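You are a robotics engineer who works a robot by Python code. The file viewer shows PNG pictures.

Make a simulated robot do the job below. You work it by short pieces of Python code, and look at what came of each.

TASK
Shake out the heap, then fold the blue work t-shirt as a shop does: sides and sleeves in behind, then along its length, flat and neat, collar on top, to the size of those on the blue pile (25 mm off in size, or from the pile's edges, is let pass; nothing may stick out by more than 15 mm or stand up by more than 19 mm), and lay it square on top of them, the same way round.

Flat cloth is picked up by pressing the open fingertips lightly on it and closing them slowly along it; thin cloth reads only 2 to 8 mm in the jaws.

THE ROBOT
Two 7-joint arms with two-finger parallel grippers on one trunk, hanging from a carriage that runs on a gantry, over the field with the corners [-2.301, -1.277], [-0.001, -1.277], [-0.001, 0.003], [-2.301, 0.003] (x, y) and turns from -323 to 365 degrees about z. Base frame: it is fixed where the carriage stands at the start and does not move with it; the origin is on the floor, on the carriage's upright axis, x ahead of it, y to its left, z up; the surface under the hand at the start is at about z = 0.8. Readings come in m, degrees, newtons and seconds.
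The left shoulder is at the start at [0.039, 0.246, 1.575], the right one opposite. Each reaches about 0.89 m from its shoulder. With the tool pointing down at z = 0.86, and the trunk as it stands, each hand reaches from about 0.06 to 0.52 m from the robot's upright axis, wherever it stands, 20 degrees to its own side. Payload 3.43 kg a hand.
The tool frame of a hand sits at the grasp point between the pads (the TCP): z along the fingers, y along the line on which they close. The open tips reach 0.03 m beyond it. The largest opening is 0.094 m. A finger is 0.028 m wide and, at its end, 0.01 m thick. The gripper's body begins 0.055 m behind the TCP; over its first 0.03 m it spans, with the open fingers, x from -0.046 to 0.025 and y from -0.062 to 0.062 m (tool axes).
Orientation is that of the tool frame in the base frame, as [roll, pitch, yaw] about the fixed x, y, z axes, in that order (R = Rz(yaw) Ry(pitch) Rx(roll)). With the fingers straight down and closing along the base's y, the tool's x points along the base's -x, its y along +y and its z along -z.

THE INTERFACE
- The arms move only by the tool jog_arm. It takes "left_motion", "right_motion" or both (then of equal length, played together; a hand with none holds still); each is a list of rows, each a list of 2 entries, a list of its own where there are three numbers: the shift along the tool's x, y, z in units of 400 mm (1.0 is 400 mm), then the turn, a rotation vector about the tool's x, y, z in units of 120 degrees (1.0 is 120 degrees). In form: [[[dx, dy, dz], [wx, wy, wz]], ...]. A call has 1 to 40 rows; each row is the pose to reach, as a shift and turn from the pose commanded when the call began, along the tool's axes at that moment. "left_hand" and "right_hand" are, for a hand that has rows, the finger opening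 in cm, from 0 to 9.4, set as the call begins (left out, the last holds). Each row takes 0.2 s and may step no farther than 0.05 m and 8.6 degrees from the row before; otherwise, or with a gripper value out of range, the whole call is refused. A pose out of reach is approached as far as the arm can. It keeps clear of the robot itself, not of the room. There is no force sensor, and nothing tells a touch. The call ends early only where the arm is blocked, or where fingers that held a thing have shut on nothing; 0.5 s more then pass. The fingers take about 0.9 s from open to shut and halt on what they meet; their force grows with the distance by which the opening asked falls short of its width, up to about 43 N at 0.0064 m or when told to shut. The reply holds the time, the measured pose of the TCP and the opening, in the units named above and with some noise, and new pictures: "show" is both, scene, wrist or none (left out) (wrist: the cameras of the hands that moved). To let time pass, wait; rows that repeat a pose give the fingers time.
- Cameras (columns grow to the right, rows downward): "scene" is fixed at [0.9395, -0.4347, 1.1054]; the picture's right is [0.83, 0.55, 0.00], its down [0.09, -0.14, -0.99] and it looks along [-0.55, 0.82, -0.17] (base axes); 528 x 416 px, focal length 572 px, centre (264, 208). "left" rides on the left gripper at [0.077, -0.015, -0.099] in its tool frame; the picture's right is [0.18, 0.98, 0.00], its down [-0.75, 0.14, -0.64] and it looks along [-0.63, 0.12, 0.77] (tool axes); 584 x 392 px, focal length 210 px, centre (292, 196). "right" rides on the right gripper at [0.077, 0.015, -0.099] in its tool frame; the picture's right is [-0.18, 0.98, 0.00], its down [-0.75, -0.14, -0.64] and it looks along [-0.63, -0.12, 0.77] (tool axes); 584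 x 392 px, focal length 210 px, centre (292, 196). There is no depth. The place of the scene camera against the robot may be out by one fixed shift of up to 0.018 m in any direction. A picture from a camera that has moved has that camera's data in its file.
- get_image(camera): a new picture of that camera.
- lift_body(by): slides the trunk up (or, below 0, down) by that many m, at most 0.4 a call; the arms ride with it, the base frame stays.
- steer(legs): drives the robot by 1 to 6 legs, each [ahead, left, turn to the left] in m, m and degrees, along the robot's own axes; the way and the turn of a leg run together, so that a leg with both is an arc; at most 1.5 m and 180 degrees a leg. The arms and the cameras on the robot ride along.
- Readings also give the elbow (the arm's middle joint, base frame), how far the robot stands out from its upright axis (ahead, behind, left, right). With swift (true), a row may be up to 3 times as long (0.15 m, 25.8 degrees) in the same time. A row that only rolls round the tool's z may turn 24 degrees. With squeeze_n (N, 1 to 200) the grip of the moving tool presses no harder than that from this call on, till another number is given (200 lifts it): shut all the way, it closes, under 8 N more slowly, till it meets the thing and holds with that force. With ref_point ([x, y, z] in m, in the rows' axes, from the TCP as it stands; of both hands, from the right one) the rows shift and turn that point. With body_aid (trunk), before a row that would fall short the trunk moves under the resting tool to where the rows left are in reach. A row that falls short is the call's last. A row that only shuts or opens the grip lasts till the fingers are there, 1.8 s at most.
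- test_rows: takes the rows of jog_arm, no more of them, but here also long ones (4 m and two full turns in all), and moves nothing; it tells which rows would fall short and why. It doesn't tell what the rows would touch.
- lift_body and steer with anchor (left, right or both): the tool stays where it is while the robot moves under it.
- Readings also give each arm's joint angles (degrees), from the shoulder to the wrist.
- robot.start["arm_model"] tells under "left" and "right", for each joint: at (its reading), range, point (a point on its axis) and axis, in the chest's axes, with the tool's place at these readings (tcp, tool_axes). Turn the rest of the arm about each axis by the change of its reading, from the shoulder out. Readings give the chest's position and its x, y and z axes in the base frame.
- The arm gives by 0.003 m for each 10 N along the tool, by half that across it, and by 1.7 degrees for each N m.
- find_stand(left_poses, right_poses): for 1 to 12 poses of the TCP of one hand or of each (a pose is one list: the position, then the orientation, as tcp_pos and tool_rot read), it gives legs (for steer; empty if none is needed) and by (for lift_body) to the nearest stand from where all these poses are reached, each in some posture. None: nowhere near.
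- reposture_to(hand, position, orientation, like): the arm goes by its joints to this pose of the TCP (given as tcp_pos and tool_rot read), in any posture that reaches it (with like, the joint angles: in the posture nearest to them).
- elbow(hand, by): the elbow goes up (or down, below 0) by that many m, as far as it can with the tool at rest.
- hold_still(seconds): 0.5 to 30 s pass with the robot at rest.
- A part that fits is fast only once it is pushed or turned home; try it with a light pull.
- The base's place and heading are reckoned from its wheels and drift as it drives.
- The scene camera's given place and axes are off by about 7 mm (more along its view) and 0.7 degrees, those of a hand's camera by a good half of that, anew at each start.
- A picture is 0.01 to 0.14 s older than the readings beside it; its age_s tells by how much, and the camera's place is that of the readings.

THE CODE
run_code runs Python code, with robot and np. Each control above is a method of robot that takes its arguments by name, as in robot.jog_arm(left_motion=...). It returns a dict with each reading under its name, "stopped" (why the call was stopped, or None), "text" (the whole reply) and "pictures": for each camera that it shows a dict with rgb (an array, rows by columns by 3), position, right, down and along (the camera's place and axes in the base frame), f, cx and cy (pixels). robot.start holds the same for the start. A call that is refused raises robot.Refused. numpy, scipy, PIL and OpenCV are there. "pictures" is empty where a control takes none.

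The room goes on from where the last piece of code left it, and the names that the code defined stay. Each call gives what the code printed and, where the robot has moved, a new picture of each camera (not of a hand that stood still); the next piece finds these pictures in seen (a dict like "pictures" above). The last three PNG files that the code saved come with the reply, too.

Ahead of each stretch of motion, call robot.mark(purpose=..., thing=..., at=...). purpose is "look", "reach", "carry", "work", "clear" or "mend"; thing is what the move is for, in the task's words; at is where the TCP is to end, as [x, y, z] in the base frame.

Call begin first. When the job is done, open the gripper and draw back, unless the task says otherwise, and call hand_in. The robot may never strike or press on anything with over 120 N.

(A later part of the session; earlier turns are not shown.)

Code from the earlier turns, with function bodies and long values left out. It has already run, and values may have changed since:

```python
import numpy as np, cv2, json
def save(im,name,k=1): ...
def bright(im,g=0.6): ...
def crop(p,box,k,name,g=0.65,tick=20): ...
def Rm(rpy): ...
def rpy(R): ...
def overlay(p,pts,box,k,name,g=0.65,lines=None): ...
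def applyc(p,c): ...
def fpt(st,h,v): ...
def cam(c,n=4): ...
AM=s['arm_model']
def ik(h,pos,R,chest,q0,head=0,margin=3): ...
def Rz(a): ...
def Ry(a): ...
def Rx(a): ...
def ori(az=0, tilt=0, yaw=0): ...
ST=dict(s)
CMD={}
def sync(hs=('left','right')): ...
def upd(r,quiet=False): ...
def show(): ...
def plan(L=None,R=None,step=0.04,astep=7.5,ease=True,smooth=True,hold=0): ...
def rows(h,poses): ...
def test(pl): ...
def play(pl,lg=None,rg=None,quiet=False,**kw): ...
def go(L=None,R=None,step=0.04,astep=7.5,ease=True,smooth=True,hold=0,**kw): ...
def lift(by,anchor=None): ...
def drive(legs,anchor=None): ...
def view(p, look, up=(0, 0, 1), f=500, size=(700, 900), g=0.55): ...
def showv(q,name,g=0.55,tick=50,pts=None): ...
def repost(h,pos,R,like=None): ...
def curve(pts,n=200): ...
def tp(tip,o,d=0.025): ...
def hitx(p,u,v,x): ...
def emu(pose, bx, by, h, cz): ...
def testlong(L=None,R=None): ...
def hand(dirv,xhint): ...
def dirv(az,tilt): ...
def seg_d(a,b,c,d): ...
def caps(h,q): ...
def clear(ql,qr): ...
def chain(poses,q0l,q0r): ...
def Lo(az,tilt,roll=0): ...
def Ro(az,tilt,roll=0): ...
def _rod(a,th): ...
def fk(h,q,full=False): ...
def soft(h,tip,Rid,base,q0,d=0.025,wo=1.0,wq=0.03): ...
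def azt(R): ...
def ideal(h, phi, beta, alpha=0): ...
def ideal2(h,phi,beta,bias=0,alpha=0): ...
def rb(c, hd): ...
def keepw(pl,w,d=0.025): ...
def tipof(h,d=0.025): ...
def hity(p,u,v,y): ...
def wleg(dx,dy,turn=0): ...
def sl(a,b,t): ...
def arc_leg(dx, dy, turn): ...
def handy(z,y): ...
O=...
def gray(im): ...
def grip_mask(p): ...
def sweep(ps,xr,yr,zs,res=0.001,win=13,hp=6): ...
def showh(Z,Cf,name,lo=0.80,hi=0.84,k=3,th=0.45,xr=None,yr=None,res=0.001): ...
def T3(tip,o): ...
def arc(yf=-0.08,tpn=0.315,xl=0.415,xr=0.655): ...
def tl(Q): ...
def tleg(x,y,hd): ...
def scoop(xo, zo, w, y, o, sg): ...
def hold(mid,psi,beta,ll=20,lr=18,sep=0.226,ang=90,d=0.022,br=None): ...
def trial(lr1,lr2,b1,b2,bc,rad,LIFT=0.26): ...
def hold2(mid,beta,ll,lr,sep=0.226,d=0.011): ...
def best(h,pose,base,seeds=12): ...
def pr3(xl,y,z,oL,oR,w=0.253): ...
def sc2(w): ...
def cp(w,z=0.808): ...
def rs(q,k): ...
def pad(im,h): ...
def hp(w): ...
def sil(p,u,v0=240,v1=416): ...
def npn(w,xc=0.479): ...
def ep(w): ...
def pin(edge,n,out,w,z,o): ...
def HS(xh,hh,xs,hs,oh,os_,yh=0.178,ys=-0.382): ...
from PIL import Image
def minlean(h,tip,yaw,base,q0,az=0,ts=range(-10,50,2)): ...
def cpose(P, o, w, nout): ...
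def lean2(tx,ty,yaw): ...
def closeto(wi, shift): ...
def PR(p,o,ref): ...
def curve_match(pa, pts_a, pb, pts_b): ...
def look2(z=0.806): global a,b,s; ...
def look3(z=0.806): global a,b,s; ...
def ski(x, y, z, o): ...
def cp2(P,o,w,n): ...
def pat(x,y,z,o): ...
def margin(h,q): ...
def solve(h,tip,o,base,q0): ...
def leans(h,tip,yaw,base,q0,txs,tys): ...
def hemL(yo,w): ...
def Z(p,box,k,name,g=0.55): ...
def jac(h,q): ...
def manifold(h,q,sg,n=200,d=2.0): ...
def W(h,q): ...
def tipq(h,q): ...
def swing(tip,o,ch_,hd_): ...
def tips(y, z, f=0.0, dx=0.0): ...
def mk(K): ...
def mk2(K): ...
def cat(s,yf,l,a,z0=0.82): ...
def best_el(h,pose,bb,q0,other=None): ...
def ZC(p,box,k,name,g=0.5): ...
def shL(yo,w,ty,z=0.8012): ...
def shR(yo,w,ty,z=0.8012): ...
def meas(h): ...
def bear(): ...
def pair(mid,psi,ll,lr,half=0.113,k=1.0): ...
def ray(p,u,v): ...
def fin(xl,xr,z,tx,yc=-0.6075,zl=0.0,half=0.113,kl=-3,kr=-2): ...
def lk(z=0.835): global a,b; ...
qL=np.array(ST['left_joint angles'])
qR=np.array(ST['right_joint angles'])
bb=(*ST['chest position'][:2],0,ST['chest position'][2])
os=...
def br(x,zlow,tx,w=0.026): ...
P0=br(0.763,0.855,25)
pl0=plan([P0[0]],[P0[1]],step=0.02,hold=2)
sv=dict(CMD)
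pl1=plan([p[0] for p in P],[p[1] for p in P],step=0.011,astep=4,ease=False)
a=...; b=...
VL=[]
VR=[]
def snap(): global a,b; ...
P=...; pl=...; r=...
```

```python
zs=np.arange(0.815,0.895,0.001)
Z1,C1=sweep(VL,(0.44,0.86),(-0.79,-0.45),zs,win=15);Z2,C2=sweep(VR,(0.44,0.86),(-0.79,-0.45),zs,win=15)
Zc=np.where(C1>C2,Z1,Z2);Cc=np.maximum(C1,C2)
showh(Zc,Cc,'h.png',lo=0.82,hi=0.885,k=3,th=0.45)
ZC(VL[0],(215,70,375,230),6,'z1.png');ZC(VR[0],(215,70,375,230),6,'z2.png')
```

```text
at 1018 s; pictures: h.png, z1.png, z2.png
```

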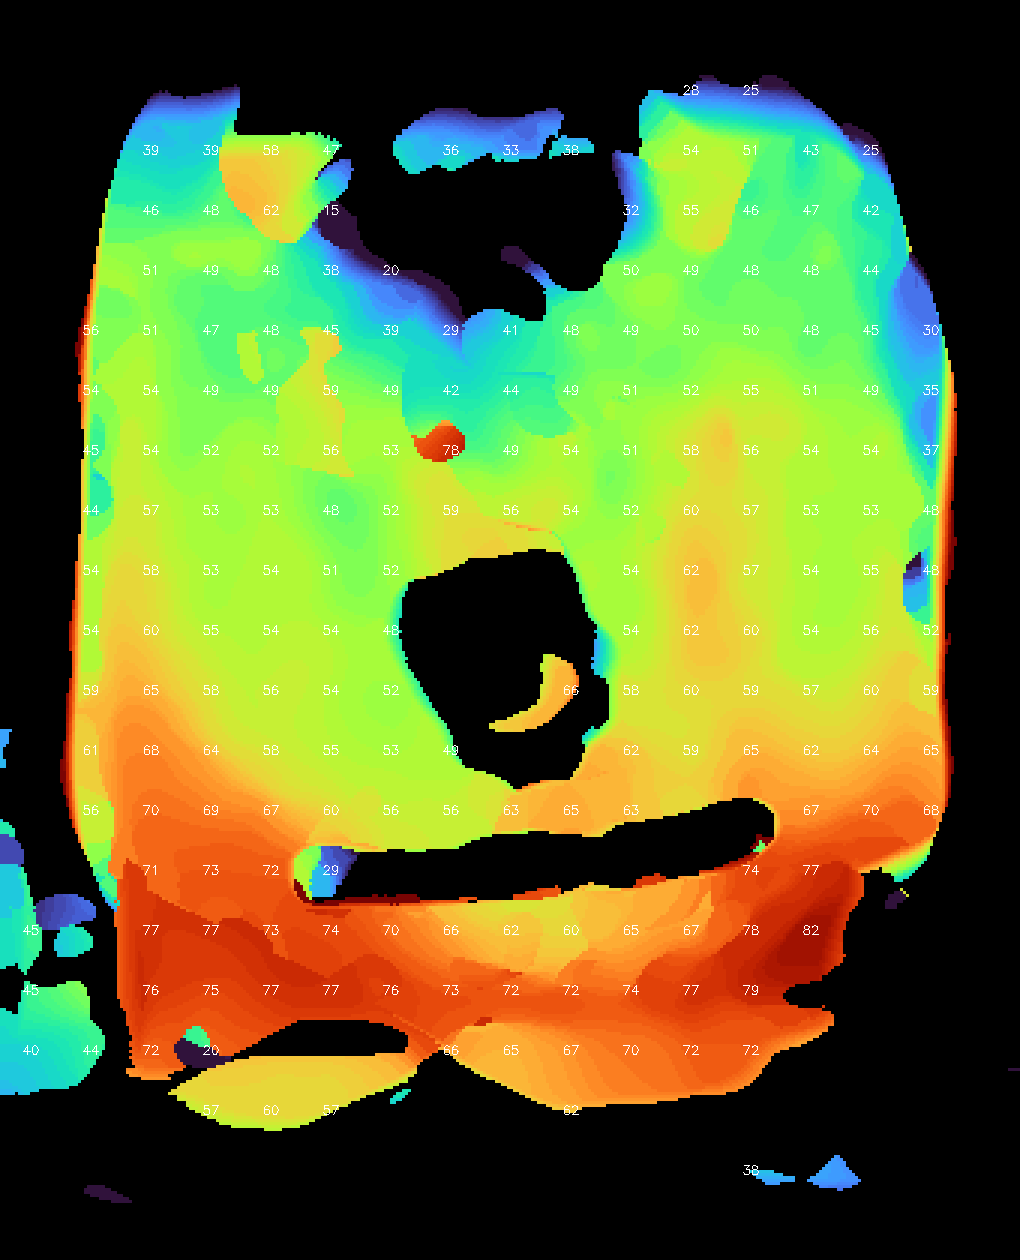

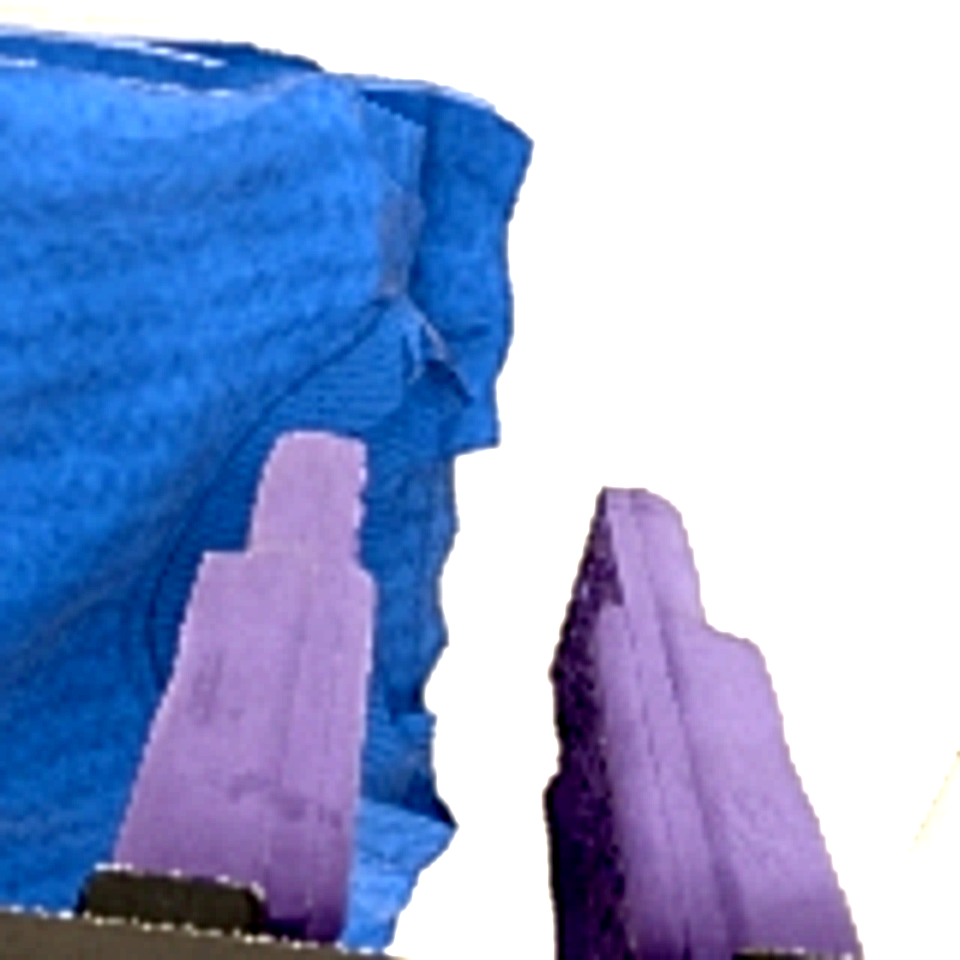

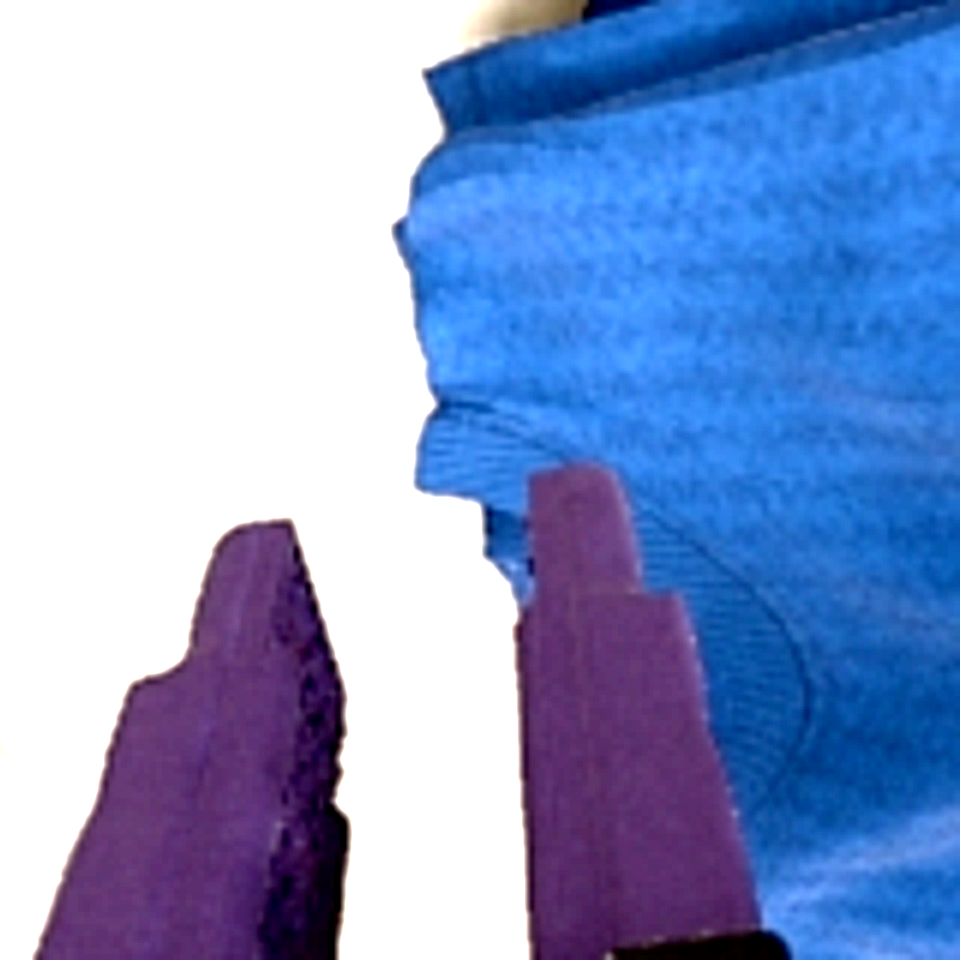

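```python
a=cam('left',8);b=cam('right',8)
ZC(a,(110,40,250,150),8,'z1.png');ZC(b,(350,20,490,130),8,'z2.png')
ZC(VL[0],(0,40,160,200),6,'z3.png')
```

```text
at 1018 s; pictures: z1.png, z2.png, z3.png
```

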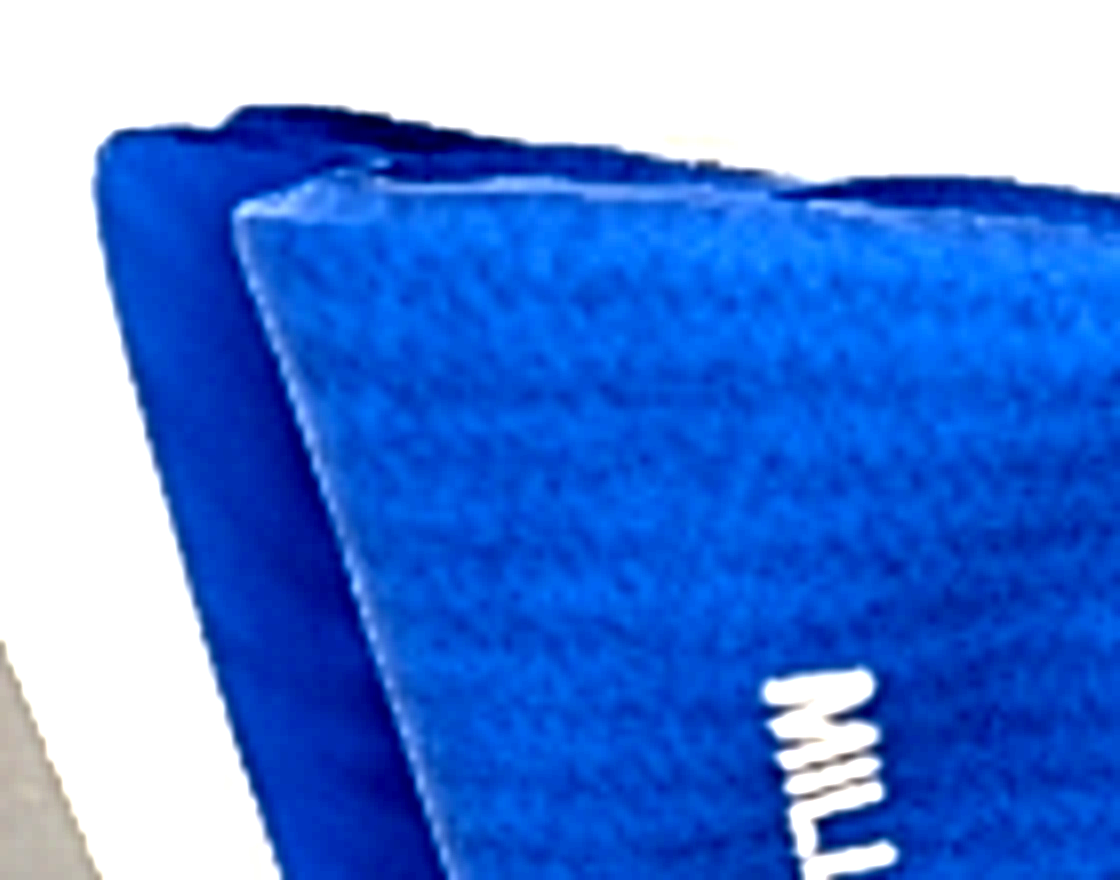

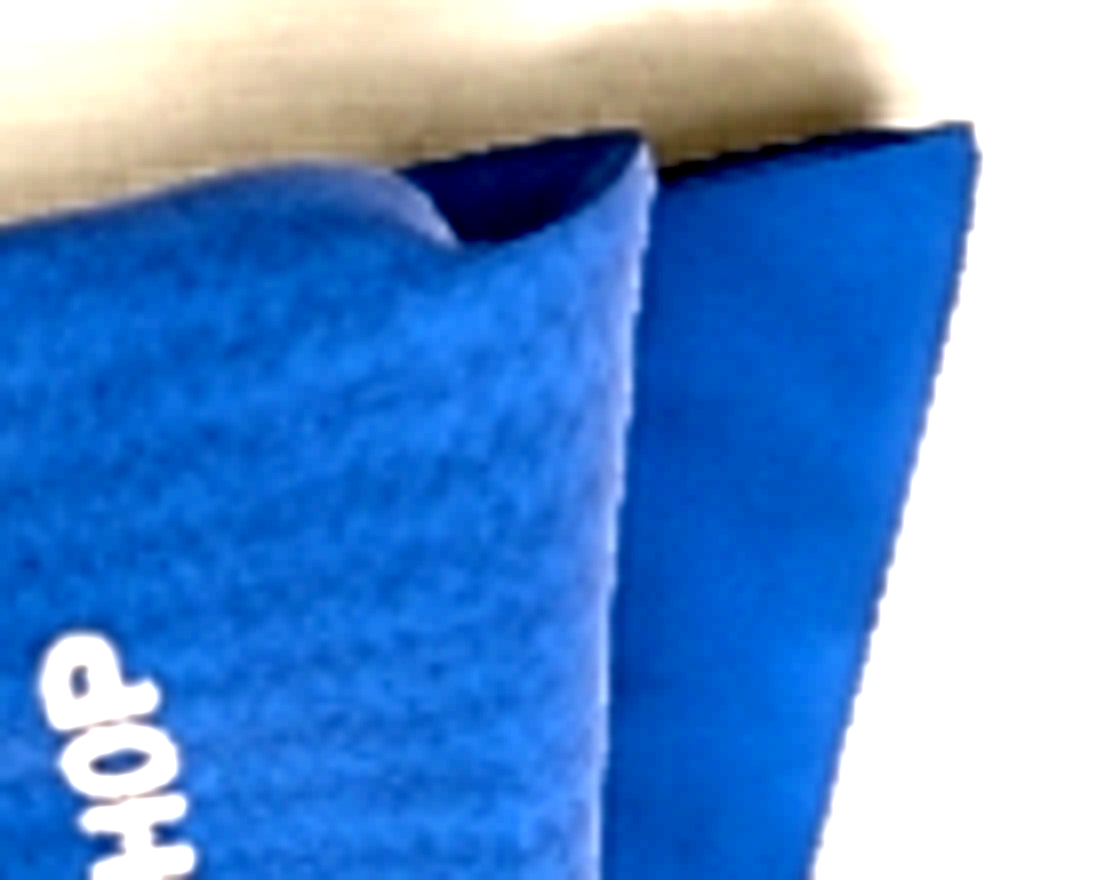

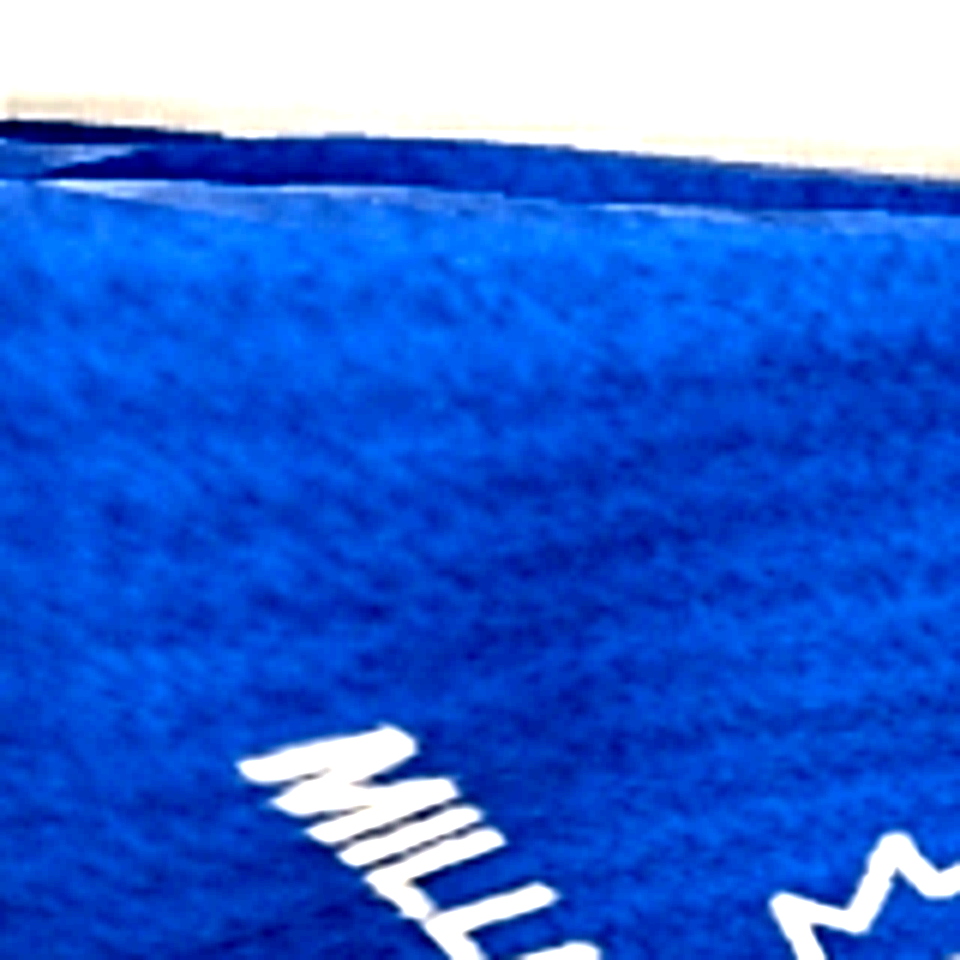

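```python
def fe(x,z,t,yl=-0.525,yr=-0.71,dxr=0.012):
    return T3(np.array([x,yl,z]),ori(0,t,-90)),T3(np.array([x+dxr,yr,z]),ori(0,t,90))
qL=np.array(ST['left_joint angles']);qR=np.array(ST['right_joint angles']);bb=(*ST['chest position'][:2],0,ST['chest position'][2])
P=[fe(0.53,0.98,30),fe(0.455,0.91,55),fe(0.46,0.865,65),fe(0.53,0.86,65),fe(0.49,0.845,68),fe(0.44,0.85,68)]
chain([(l,r_,bb) for l,r_ in P],qL,qR)
print(AM['left']['range'])
r=test(plan([p[0] for p in P],[p[1] for p in P],step=0.03))
print(ST['stands out'])
```

```text
L [ 123.   22. -116.  115.  -66.   -8.   90.] 0 0 [ 0.32 -0.27  1.34] | R [ 122.   23. -117.  113.  -65.   -8.   88.] 0 0 [ 0.32 -0.97  1.34] | clr 0.075
L [ 119.   -6. -133.  134.  -81.  -46.  146.] 0 0 [ 0.34 -0.43  1.32] | R [ 117.   -0. -132.  133.  -81.  -48.  140.] 0 0 [ 0.35 -0.84  1.31] | clr -0.005
L [ 114.  -20. -144.  128.  -81.  -50.  160.] 9 6 [ 0.33 -0.5   1.28] | R [ 112.  -15. -144.  126.  -81.  -54.  155.] 8 5 [ 0.35 -0.76  1.27] | clr -0.031
L [ 107.   -8. -144.  116.  -78.  -60.  142.] 0 0 [ 0.36 -0.44  1.25] | R [ 108.   -5. -144.  115.  -72.  -61.  135.] 0 0 [ 0.37 -0.81  1.25] | clr -0.015
L [ 105.   -9. -144.  120.  -81.  -63.  147.] 11 6 [ 0.37 -0.44  1.24] | R [ 104.   -7. -144.  118.  -81.  -65.  145.] 8 5 [ 0.37 -0.8   1.23] | clr -0.012
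L [ 112.  -20. -144.  128.  -81.  -50.  160.] 17 11 [ 0.34 -0.5   1.27] | R [ 111.  -17. -144.  127.  -81.  -53.  157.] 16 10 [ 0.34 -0.74  1.27] | clr -0.033
[[-66.0, 170.0], [-23.0, 147.0], [-147.0, 147.0], [2.0, 144.0], [-84.0, 84.0], [-115.0, 115.0], [-172.0, 172.0]]
18 rows: left hand would fall short: row 12, 13, 15, 16, 17, 18 (row 12: joint 2, 3, 5 at its end (1 is at the shoulder); short by 0.017 m and 4.0 degrees; another posture of the arm reaches the last pose; with body_aid the robot looks for a place from which the rows are in reach)
right hand would fall short: row 10, 11, 12, 13, 16, 17, 18 (row 10: the arm would meet the other arm; short by 0.011 m and 3.0 degrees; another posture of the arm reaches the last pose; with body_aid the robot looks for a place from which the rows are in reach)
[0.67, 0.09, 0.36, 0.36]
at 1018 s; pictures: scene
```

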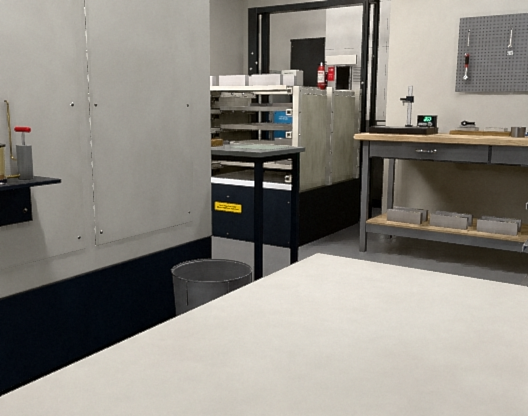

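```python
for bx in(-0.15,-0.22,-0.28):
    print(bx);b2=(bx,bb[1],0,bb[3])
    P2=[fe(0.64+bx,1.05,12,-0.503,-0.729,0)]+P[1:]+[fe(0.50,0.84,10),fe(0.60,0.85,20)]
    chain([(l,r_,b2) for l,r_ in P2],qL,qR)
```

```text
-0.15
L [ 122.   10. -120.   67.  -73.   28.   56.] 0 0 [ 0.19 -0.34  1.34] | R [ 122.   10. -120.   67.  -73.   28.   56.] 0 0 [ 0.19 -0.89  1.34] | clr 0.085
L [ 110.   17. -128.  110.  -54.  -47.   89.] 0 0 [ 0.21 -0.3   1.27] | R [ 111.   17. -129.  109.  -51.  -46.   86.] 0 0 [ 0.21 -0.94  1.27] | clr 0.075
L [ 104.   11. -135.  107.  -47.  -63.   91.] 0 0 [ 0.22 -0.32  1.23] | R [ 104.   12. -137.  105.  -42.  -62.   87.] 0 0 [ 0.22 -0.91  1.24] | clr 0.075
L [ 105.    7. -142.   94.  -32.  -53.   82.] 0 0 [ 0.22 -0.35  1.24] | R [ 105.    8. -143.   92.  -29.  -51.   79.] 0 0 [ 0.22 -0.89  1.24] | clr 0.075
L [ 102.    8. -141.  100.  -35.  -64.   85.] 0 0 [ 0.23 -0.34  1.22] | R [ 102.    9. -142.   98.  -31.  -62.   82.] 0 0 [ 0.23 -0.89  1.22] | clr 0.075
L [  97.   15. -132.  108.  -46.  -73.   87.] 0 0 [ 0.22 -0.31  1.2 ] | R [  99.   14. -135.  107.  -41.  -71.   84.] 0 0 [ 0.22 -0.92  1.21] | clr 0.075
L [  98.    7. -117.   59.  -65.   11.   55.] 0 0 [ 0.23 -0.35  1.21] | R [ 100.    5. -124.   57.  -60.   18.   57.] 0 0 [ 0.23 -0.86  1.22] | clr 0.063
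L [  94.   -6. -131.   30.  -54.   23.   50.] 0 0 [ 0.22 -0.43  1.18] | R [  94.   -9. -144.   27.  -46.   33.   58.] 0 0 [ 0.22 -0.79  1.17] | clr 0.044
-0.22
L [ 122.   10. -120.   67.  -73.   28.   56.] 0 0 [ 0.12 -0.34  1.34] | R [ 122.   10. -120.   67.  -73.   28.   56.] 0 0 [ 0.12 -0.89  1.34] | clr 0.085
L [ 109.   15. -130.   97.  -43.  -40.   77.] 0 0 [ 0.14 -0.3   1.26] | R [ 109.   16. -131.   95.  -41.  -38.   75.] 0 0 [ 0.14 -0.93  1.26] | clr 0.075
L [ 103.   11. -138.   94.  -31.  -54.   76.] 0 0 [ 0.15 -0.33  1.23] | R [ 103.   11. -139.   92.  -29.  -53.   74.] 0 0 [ 0.15 -0.91  1.23] | clr 0.075
L [ 100.    7. -141.   78.  -23.  -44.   71.] 0 0 [ 0.16 -0.35  1.21] | R [ 100.    7. -142.   76.  -22.  -42.   69.] 0 0 [ 0.16 -0.88  1.21] | clr 0.075
L [ 100.    7. -142.   86.  -23.  -54.   73.] 0 0 [ 0.16 -0.34  1.21] | R [  99.    8. -143.   84.  -21.  -52.   71.] 0 0 [ 0.16 -0.89  1.21] | clr 0.075
L [ 100.   11. -139.   97.  -29.  -62.   76.] 0 0 [ 0.16 -0.32  1.21] | R [ 101.   11. -140.   95.  -27.  -60.   74.] 0 0 [ 0.15 -0.91  1.21] | clr 0.075
L [  91.  -12. -144.   21.  -55.   43.   51.] 1 0 [ 0.15 -0.46  1.16] | R [  91.  -12. -144.   20.  -54.   42.   51.] 5 2 [ 0.15 -0.77  1.15] | clr 0.024
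L [  88.  -11. -144.   15.  -40.   33.   55.] 26 7 [ 0.15 -0.45  1.14] | R [  88.  -10. -144.   14.  -39.   32.   55.] 31 9 [ 0.15 -0.78  1.14] | clr 0.081
-0.28
L [ 122.   10. -120.   67.  -73.   28.   56.] 0 0 [ 0.06 -0.34  1.34] | R [ 122.   10. -120.   67.  -73.   28.   56.] 0 0 [ 0.06 -0.89  1.34] | clr 0.085
L [ 106.   12. -131.   83.  -36.  -32.   69.] 0 0 [ 0.09 -0.32  1.25] | R [ 106.   12. -131.   81.  -35.  -31.   68.] 0 0 [ 0.09 -0.91  1.25] | clr 0.075
L [ 100.    9. -139.   81.  -24.  -46.   69.] 0 0 [ 0.1  -0.34  1.21] | R [ 100.    9. -139.   79.  -23.  -44.   67.] 0 0 [ 0.1  -0.89  1.21] | clr 0.075
L [  95.    4. -140.   61.  -19.  -34.   64.] 0 0 [ 0.1  -0.37  1.18] | R [  93.    3. -140.   57.  -18.  -31.   62.] 0 0 [ 0.1  -0.86  1.17] | clr 0.075
L [  96.    6. -142.   71.  -18.  -45.   66.] 0 0 [ 0.1  -0.35  1.18] | R [  95.    6. -142.   69.  -17.  -43.   65.] 0 0 [ 0.1  -0.87  1.18] | clr 0.075
L [  99.    9. -140.   85.  -22.  -53.   69.] 0 0 [ 0.1  -0.33  1.2 ] | R [  98.    9. -141.   82.  -20.  -51.   67.] 0 0 [ 0.1 -0.9  1.2] | clr 0.075
L [  89.  -11. -144.   17.  -47.   40.   54.] 25 8 [ 0.09 -0.45  1.15] | R [  89.  -10. -144.   17.  -45.   39.   54.] 30 10 [ 0.09 -0.78  1.14] | clr 0.07
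L [  86.   -9. -144.   13.  -32.   29.   57.] 59 15 [ 0.09 -0.44  1.13] | R [  86.   -9. -144.   13.  -31.   29.   57.] 66 16 [ 0.09 -0.79  1.13] | clr 0.118
at 1018 s; pictures: none, as the robot has not moved
```

```python
robot.mark(purpose='mend',thing='folded blue work t-shirt: draw it back square with the pile by its fold',at=[0.50,-0.52,0.87])
r=drive([[-0.14,0,0]]);print(r.get('stopped'))
snap()
def fe(x,z,t,yl=-0.52,yr=-0.715,dxr=0.012):
    return T3(np.array([x,yl,z]),ori(0,t,-90)),T3(np.array([x+dxr,yr,z]),ori(0,t,90))
P=[fe(0.465,0.97,35),fe(0.45,0.905,58)]
pl=plan([p[0] for p in P],[p[1] for p in P],step=0.03,astep=6);r=test(pl)
if 'every row' in r['text']:
    play(pl,lg=6.5,rg=6.5);snap()
    ZC(a,(230,20,470,240),5,'z1.png');ZC(b,(110,20,350,240),5,'z2.png')
```

```text
left [0.4937, -0.5019, 1.0779] err [0. 0. 0.] 0.0 grip 0.0262 q [121.7, 9.8, -120.6, 66.4, -72.8, 28.6, 52.7] elb [0.195, -0.338, 1.34]
right [0.4942, -0.7283, 1.0787] err [0. 0. 0.] 0.0 grip 0.0257 q [121.6, 10.1, -120.2, 66.5, -72.9, 28.0, 57.6] elb [0.195, -0.894, 1.339]
chest [-0.1419, -0.6149, 1.1751] base [-0.1414, -0.6148, -0.0] t 1019.2
None
9 rows: every row is in reach
left [0.4247, -0.5204, 0.9215] err [ 0.1 -0.4  0.6] 0.1 grip 0.0651 q [108.1, 17.6, -126.8, 113.0, -56.8, -53.4, 92.1] elb [0.218, -0.29, 1.26]
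right [0.4375, -0.7157, 0.9211] err [ 0.9 -0.7  0.2] 0.2 grip 0.0649 q [106.9, 20.1, -126.1, 111.4, -53.1, -53.5, 86.1] elb [0.216, -0.954, 1.252]
chest [-0.1417, -0.615, 1.1749] base [-0.1419, -0.6148, -0.0] t 1022.1
at 1022 s; pictures: scene, right, left, z1.png, z2.png
```

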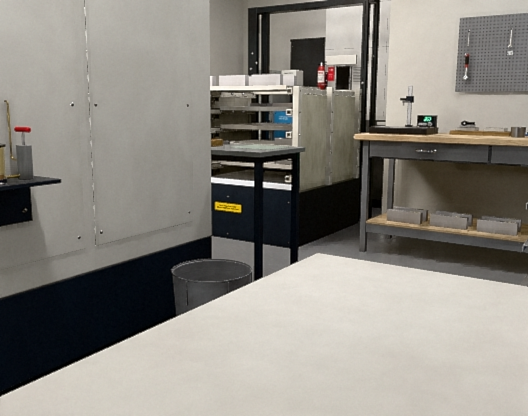

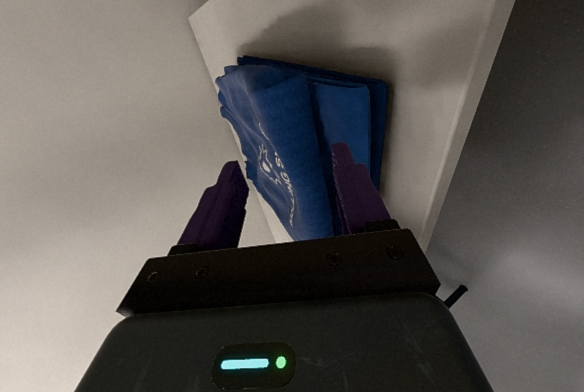

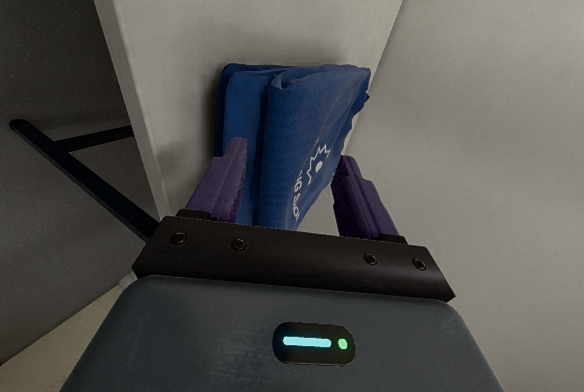

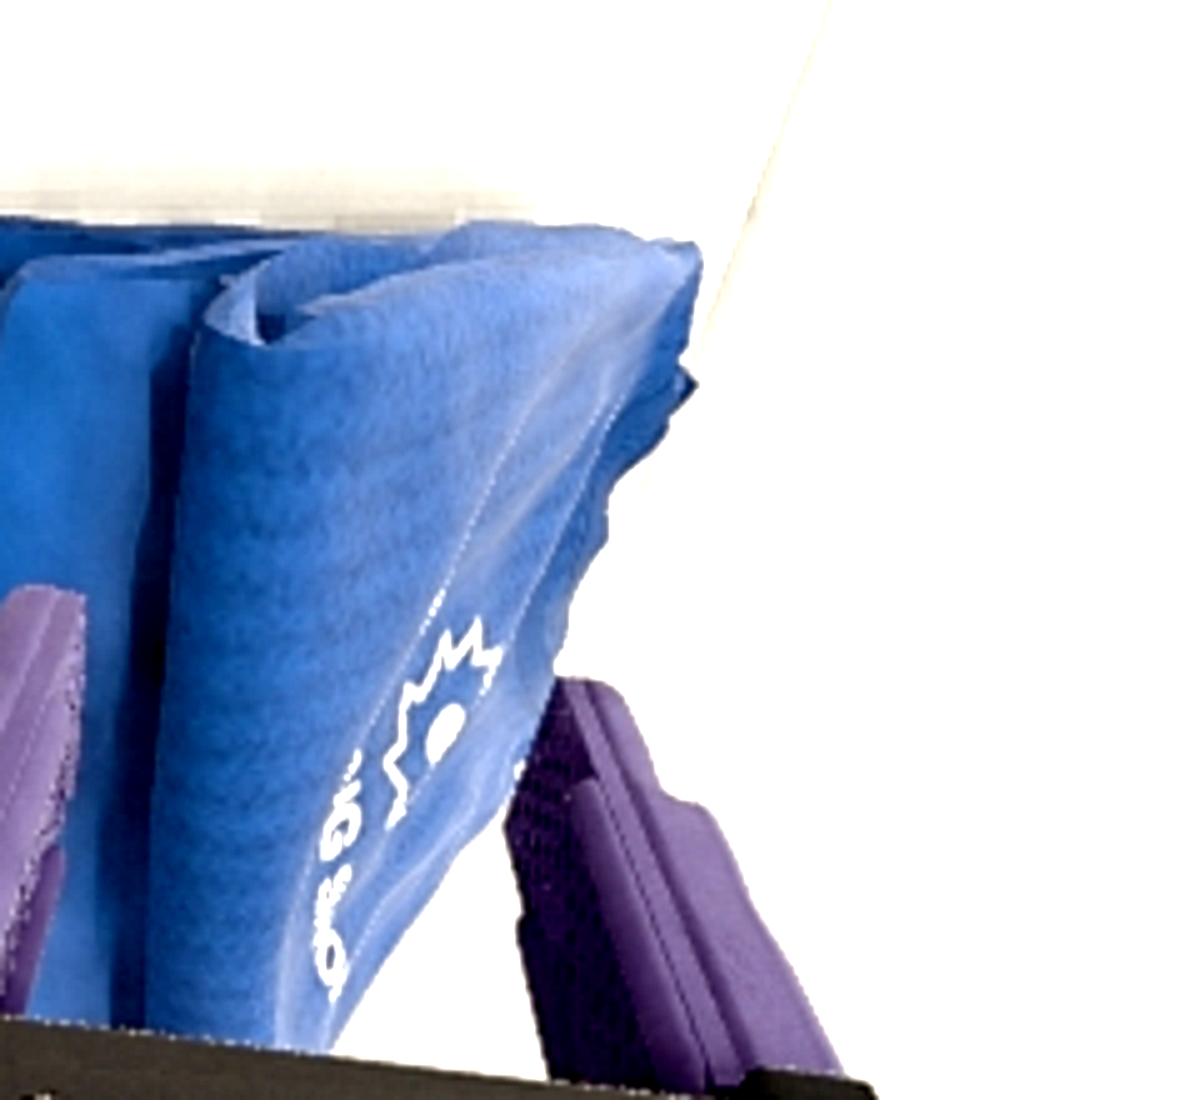

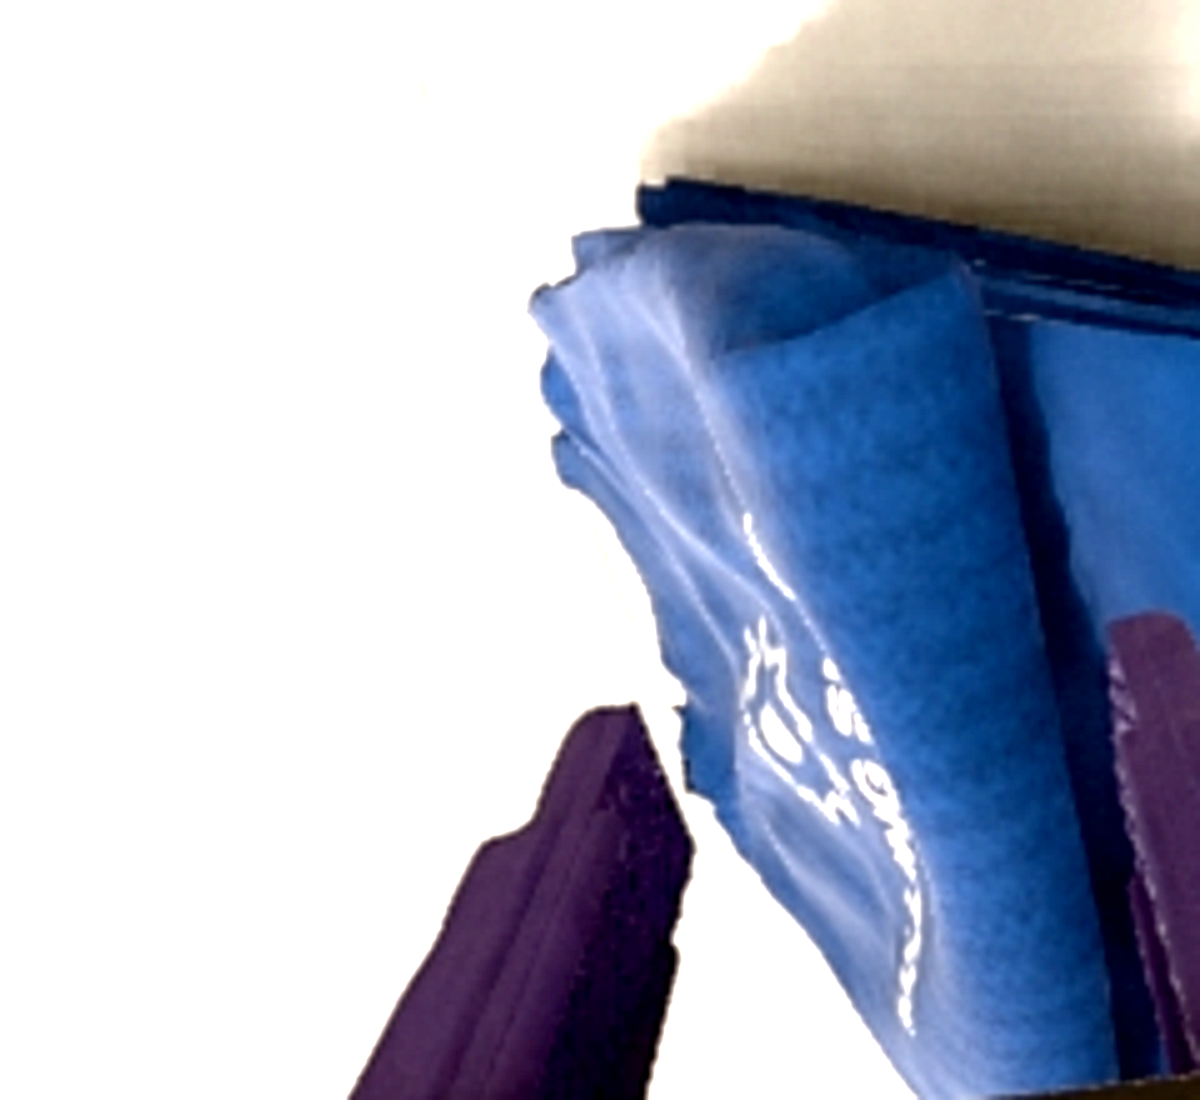

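```python
zs=np.arange(0.815,0.895,0.001)
Z1,C1=sweep(VL[1:3],(0.44,0.86),(-0.79,-0.45),zs,win=15);Z2,C2=sweep(VR[1:3],(0.44,0.86),(-0.79,-0.45),zs,win=15)
Zc=np.where(C1>C2,Z1,Z2);Cc=np.maximum(C1,C2)
showh(Zc,Cc,'h.png',lo=0.82,hi=0.885,k=3,th=0.45)
O(VL[2],'o1.png',xr=(0.42,0.86),yr=(-0.65,-0.45),res=0.0005,z=0.85);O(VR[2],'o2.png',xr=(0.42,0.86),yr=(-0.79,-0.59),res=0.0005,z=0.85)
save(np.hstack([np.array(Image.open('o1.png')),np.array(Image.open('o2.png'))]),'oo.png');os.remove('o1.png');os.remove('o2.png')
print([v['position'] for v in VL+VR])
```

```text
[array([ 0.682, -0.422,  1.098]), array([ 0.603, -0.422,  1.174]), array([ 0.463, -0.423,  1.174]), array([ 0.332, -0.442,  0.962]), array([ 0.674, -0.807,  1.096]), array([ 0.593, -0.808,  1.172]), array([ 0.454, -0.807,  1.171]), array([ 0.344, -0.795,  0.959])]
at 1022 s; pictures: h.png, oo.png
```

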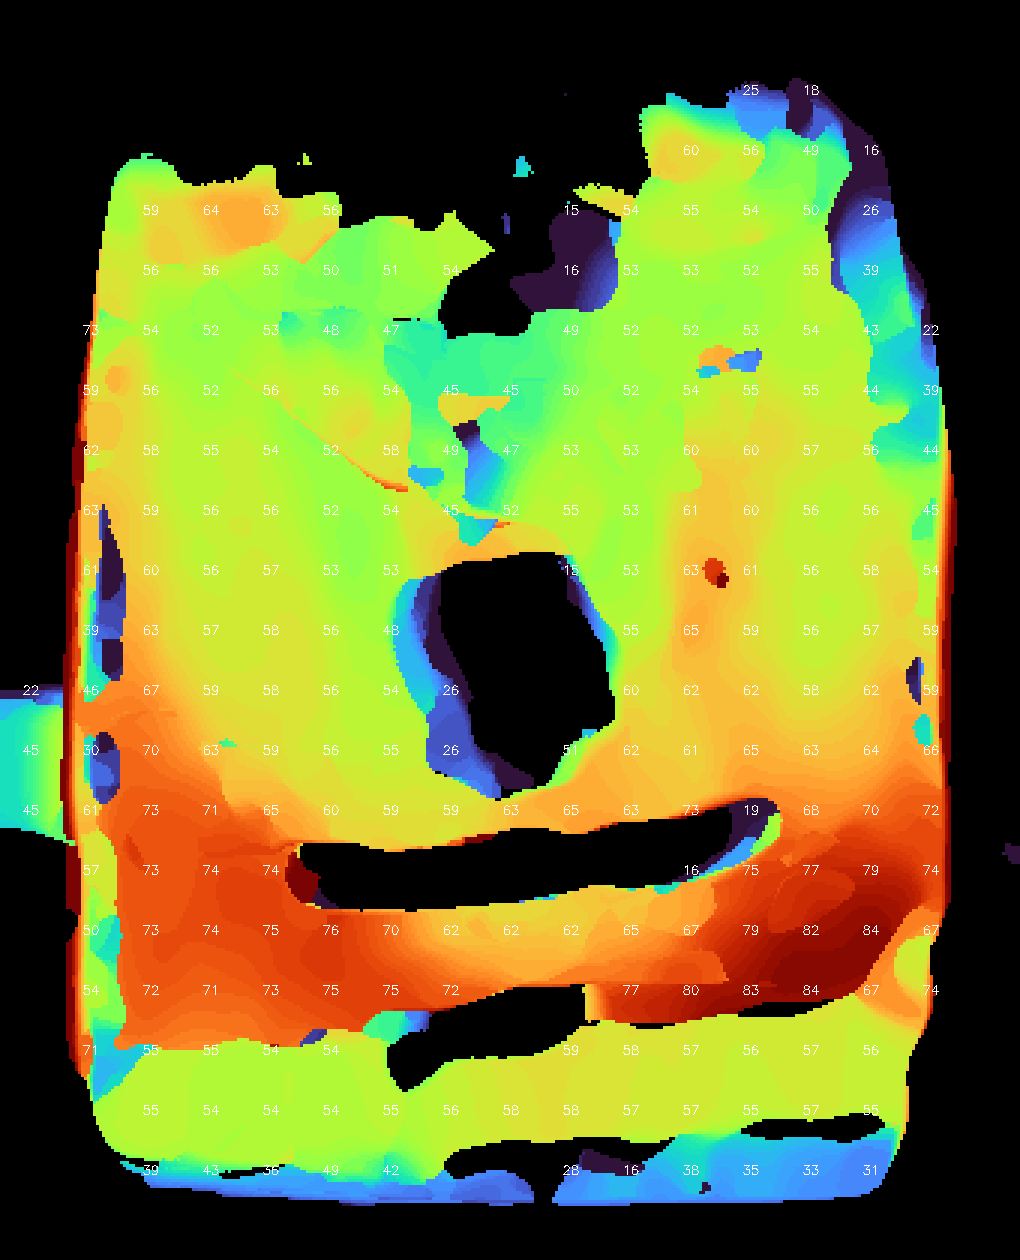

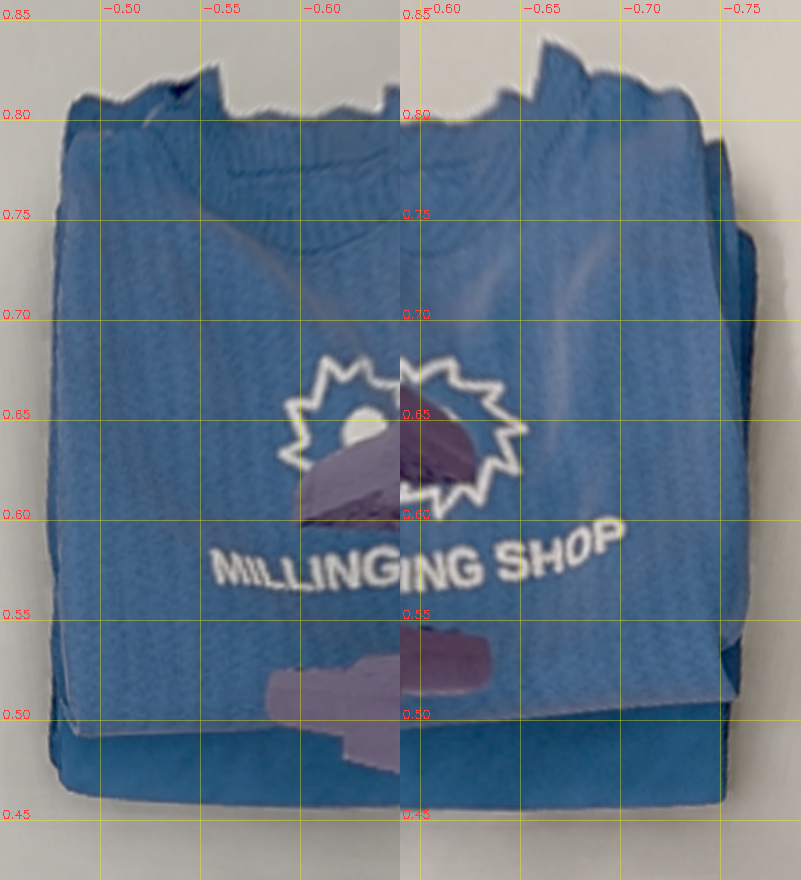

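```python
def le(x,z,t,w=0.065,yl=-0.52,yr=-0.715,dxr=0.016):
    # pose by the outer tip edge of the lower finger
    k=w/2+0.01;tr=np.radians(t)
    return fe(x+k*np.cos(tr),z+k*np.sin(tr),t,yl,yr,dxr)
P=[le(0.475,0.895,54),le(0.533,0.895,50),le(0.533,0.8405,50)]
pl=plan([p[0] for p in P],[p[1] for p in P],step=0.018,astep=6,hold=1);r=test(pl)
if 'every row' in r['text']:
    play(pl);bear();a=cam('left',4);b=cam('right',4)
    ZC(a,(130,20,430,240),4,'z1.png');ZC(b,(150,20,450,240),4,'z2.png')
```

```text
12 rows: every row is in reach
left [0.539, -0.5201, 0.8986] err [ 1.7 -0.1  6.3] 0.2 grip 0.0642 q [102.0, 16.7, -125.2, 87.0, -40.6, -34.0, 66.7] elb [0.227, -0.296, 1.228]
right [0.555, -0.7152, 0.8983] err [ 1.7 -0.2  6. ] 0.4 grip 0.0638 q [100.3, 17.2, -123.7, 83.5, -39.4, -33.0, 62.9] elb [0.227, -0.936, 1.219]
chest [-0.1409, -0.6148, 1.1762] base [-0.1439, -0.6141, 0.1] t 1024.8
left rot err [-0.1 -0.2  0. ] tips [array([ 0.541, -0.52 ,  0.855]), array([ 0.583, -0.52 ,  0.904])]
right rot err [-0.  -0.4 -0.1] tips [array([ 0.598, -0.715,  0.904]), array([ 0.558, -0.715,  0.855])]
at 1025 s; pictures: scene, right, left, z1.png, z2.png
```

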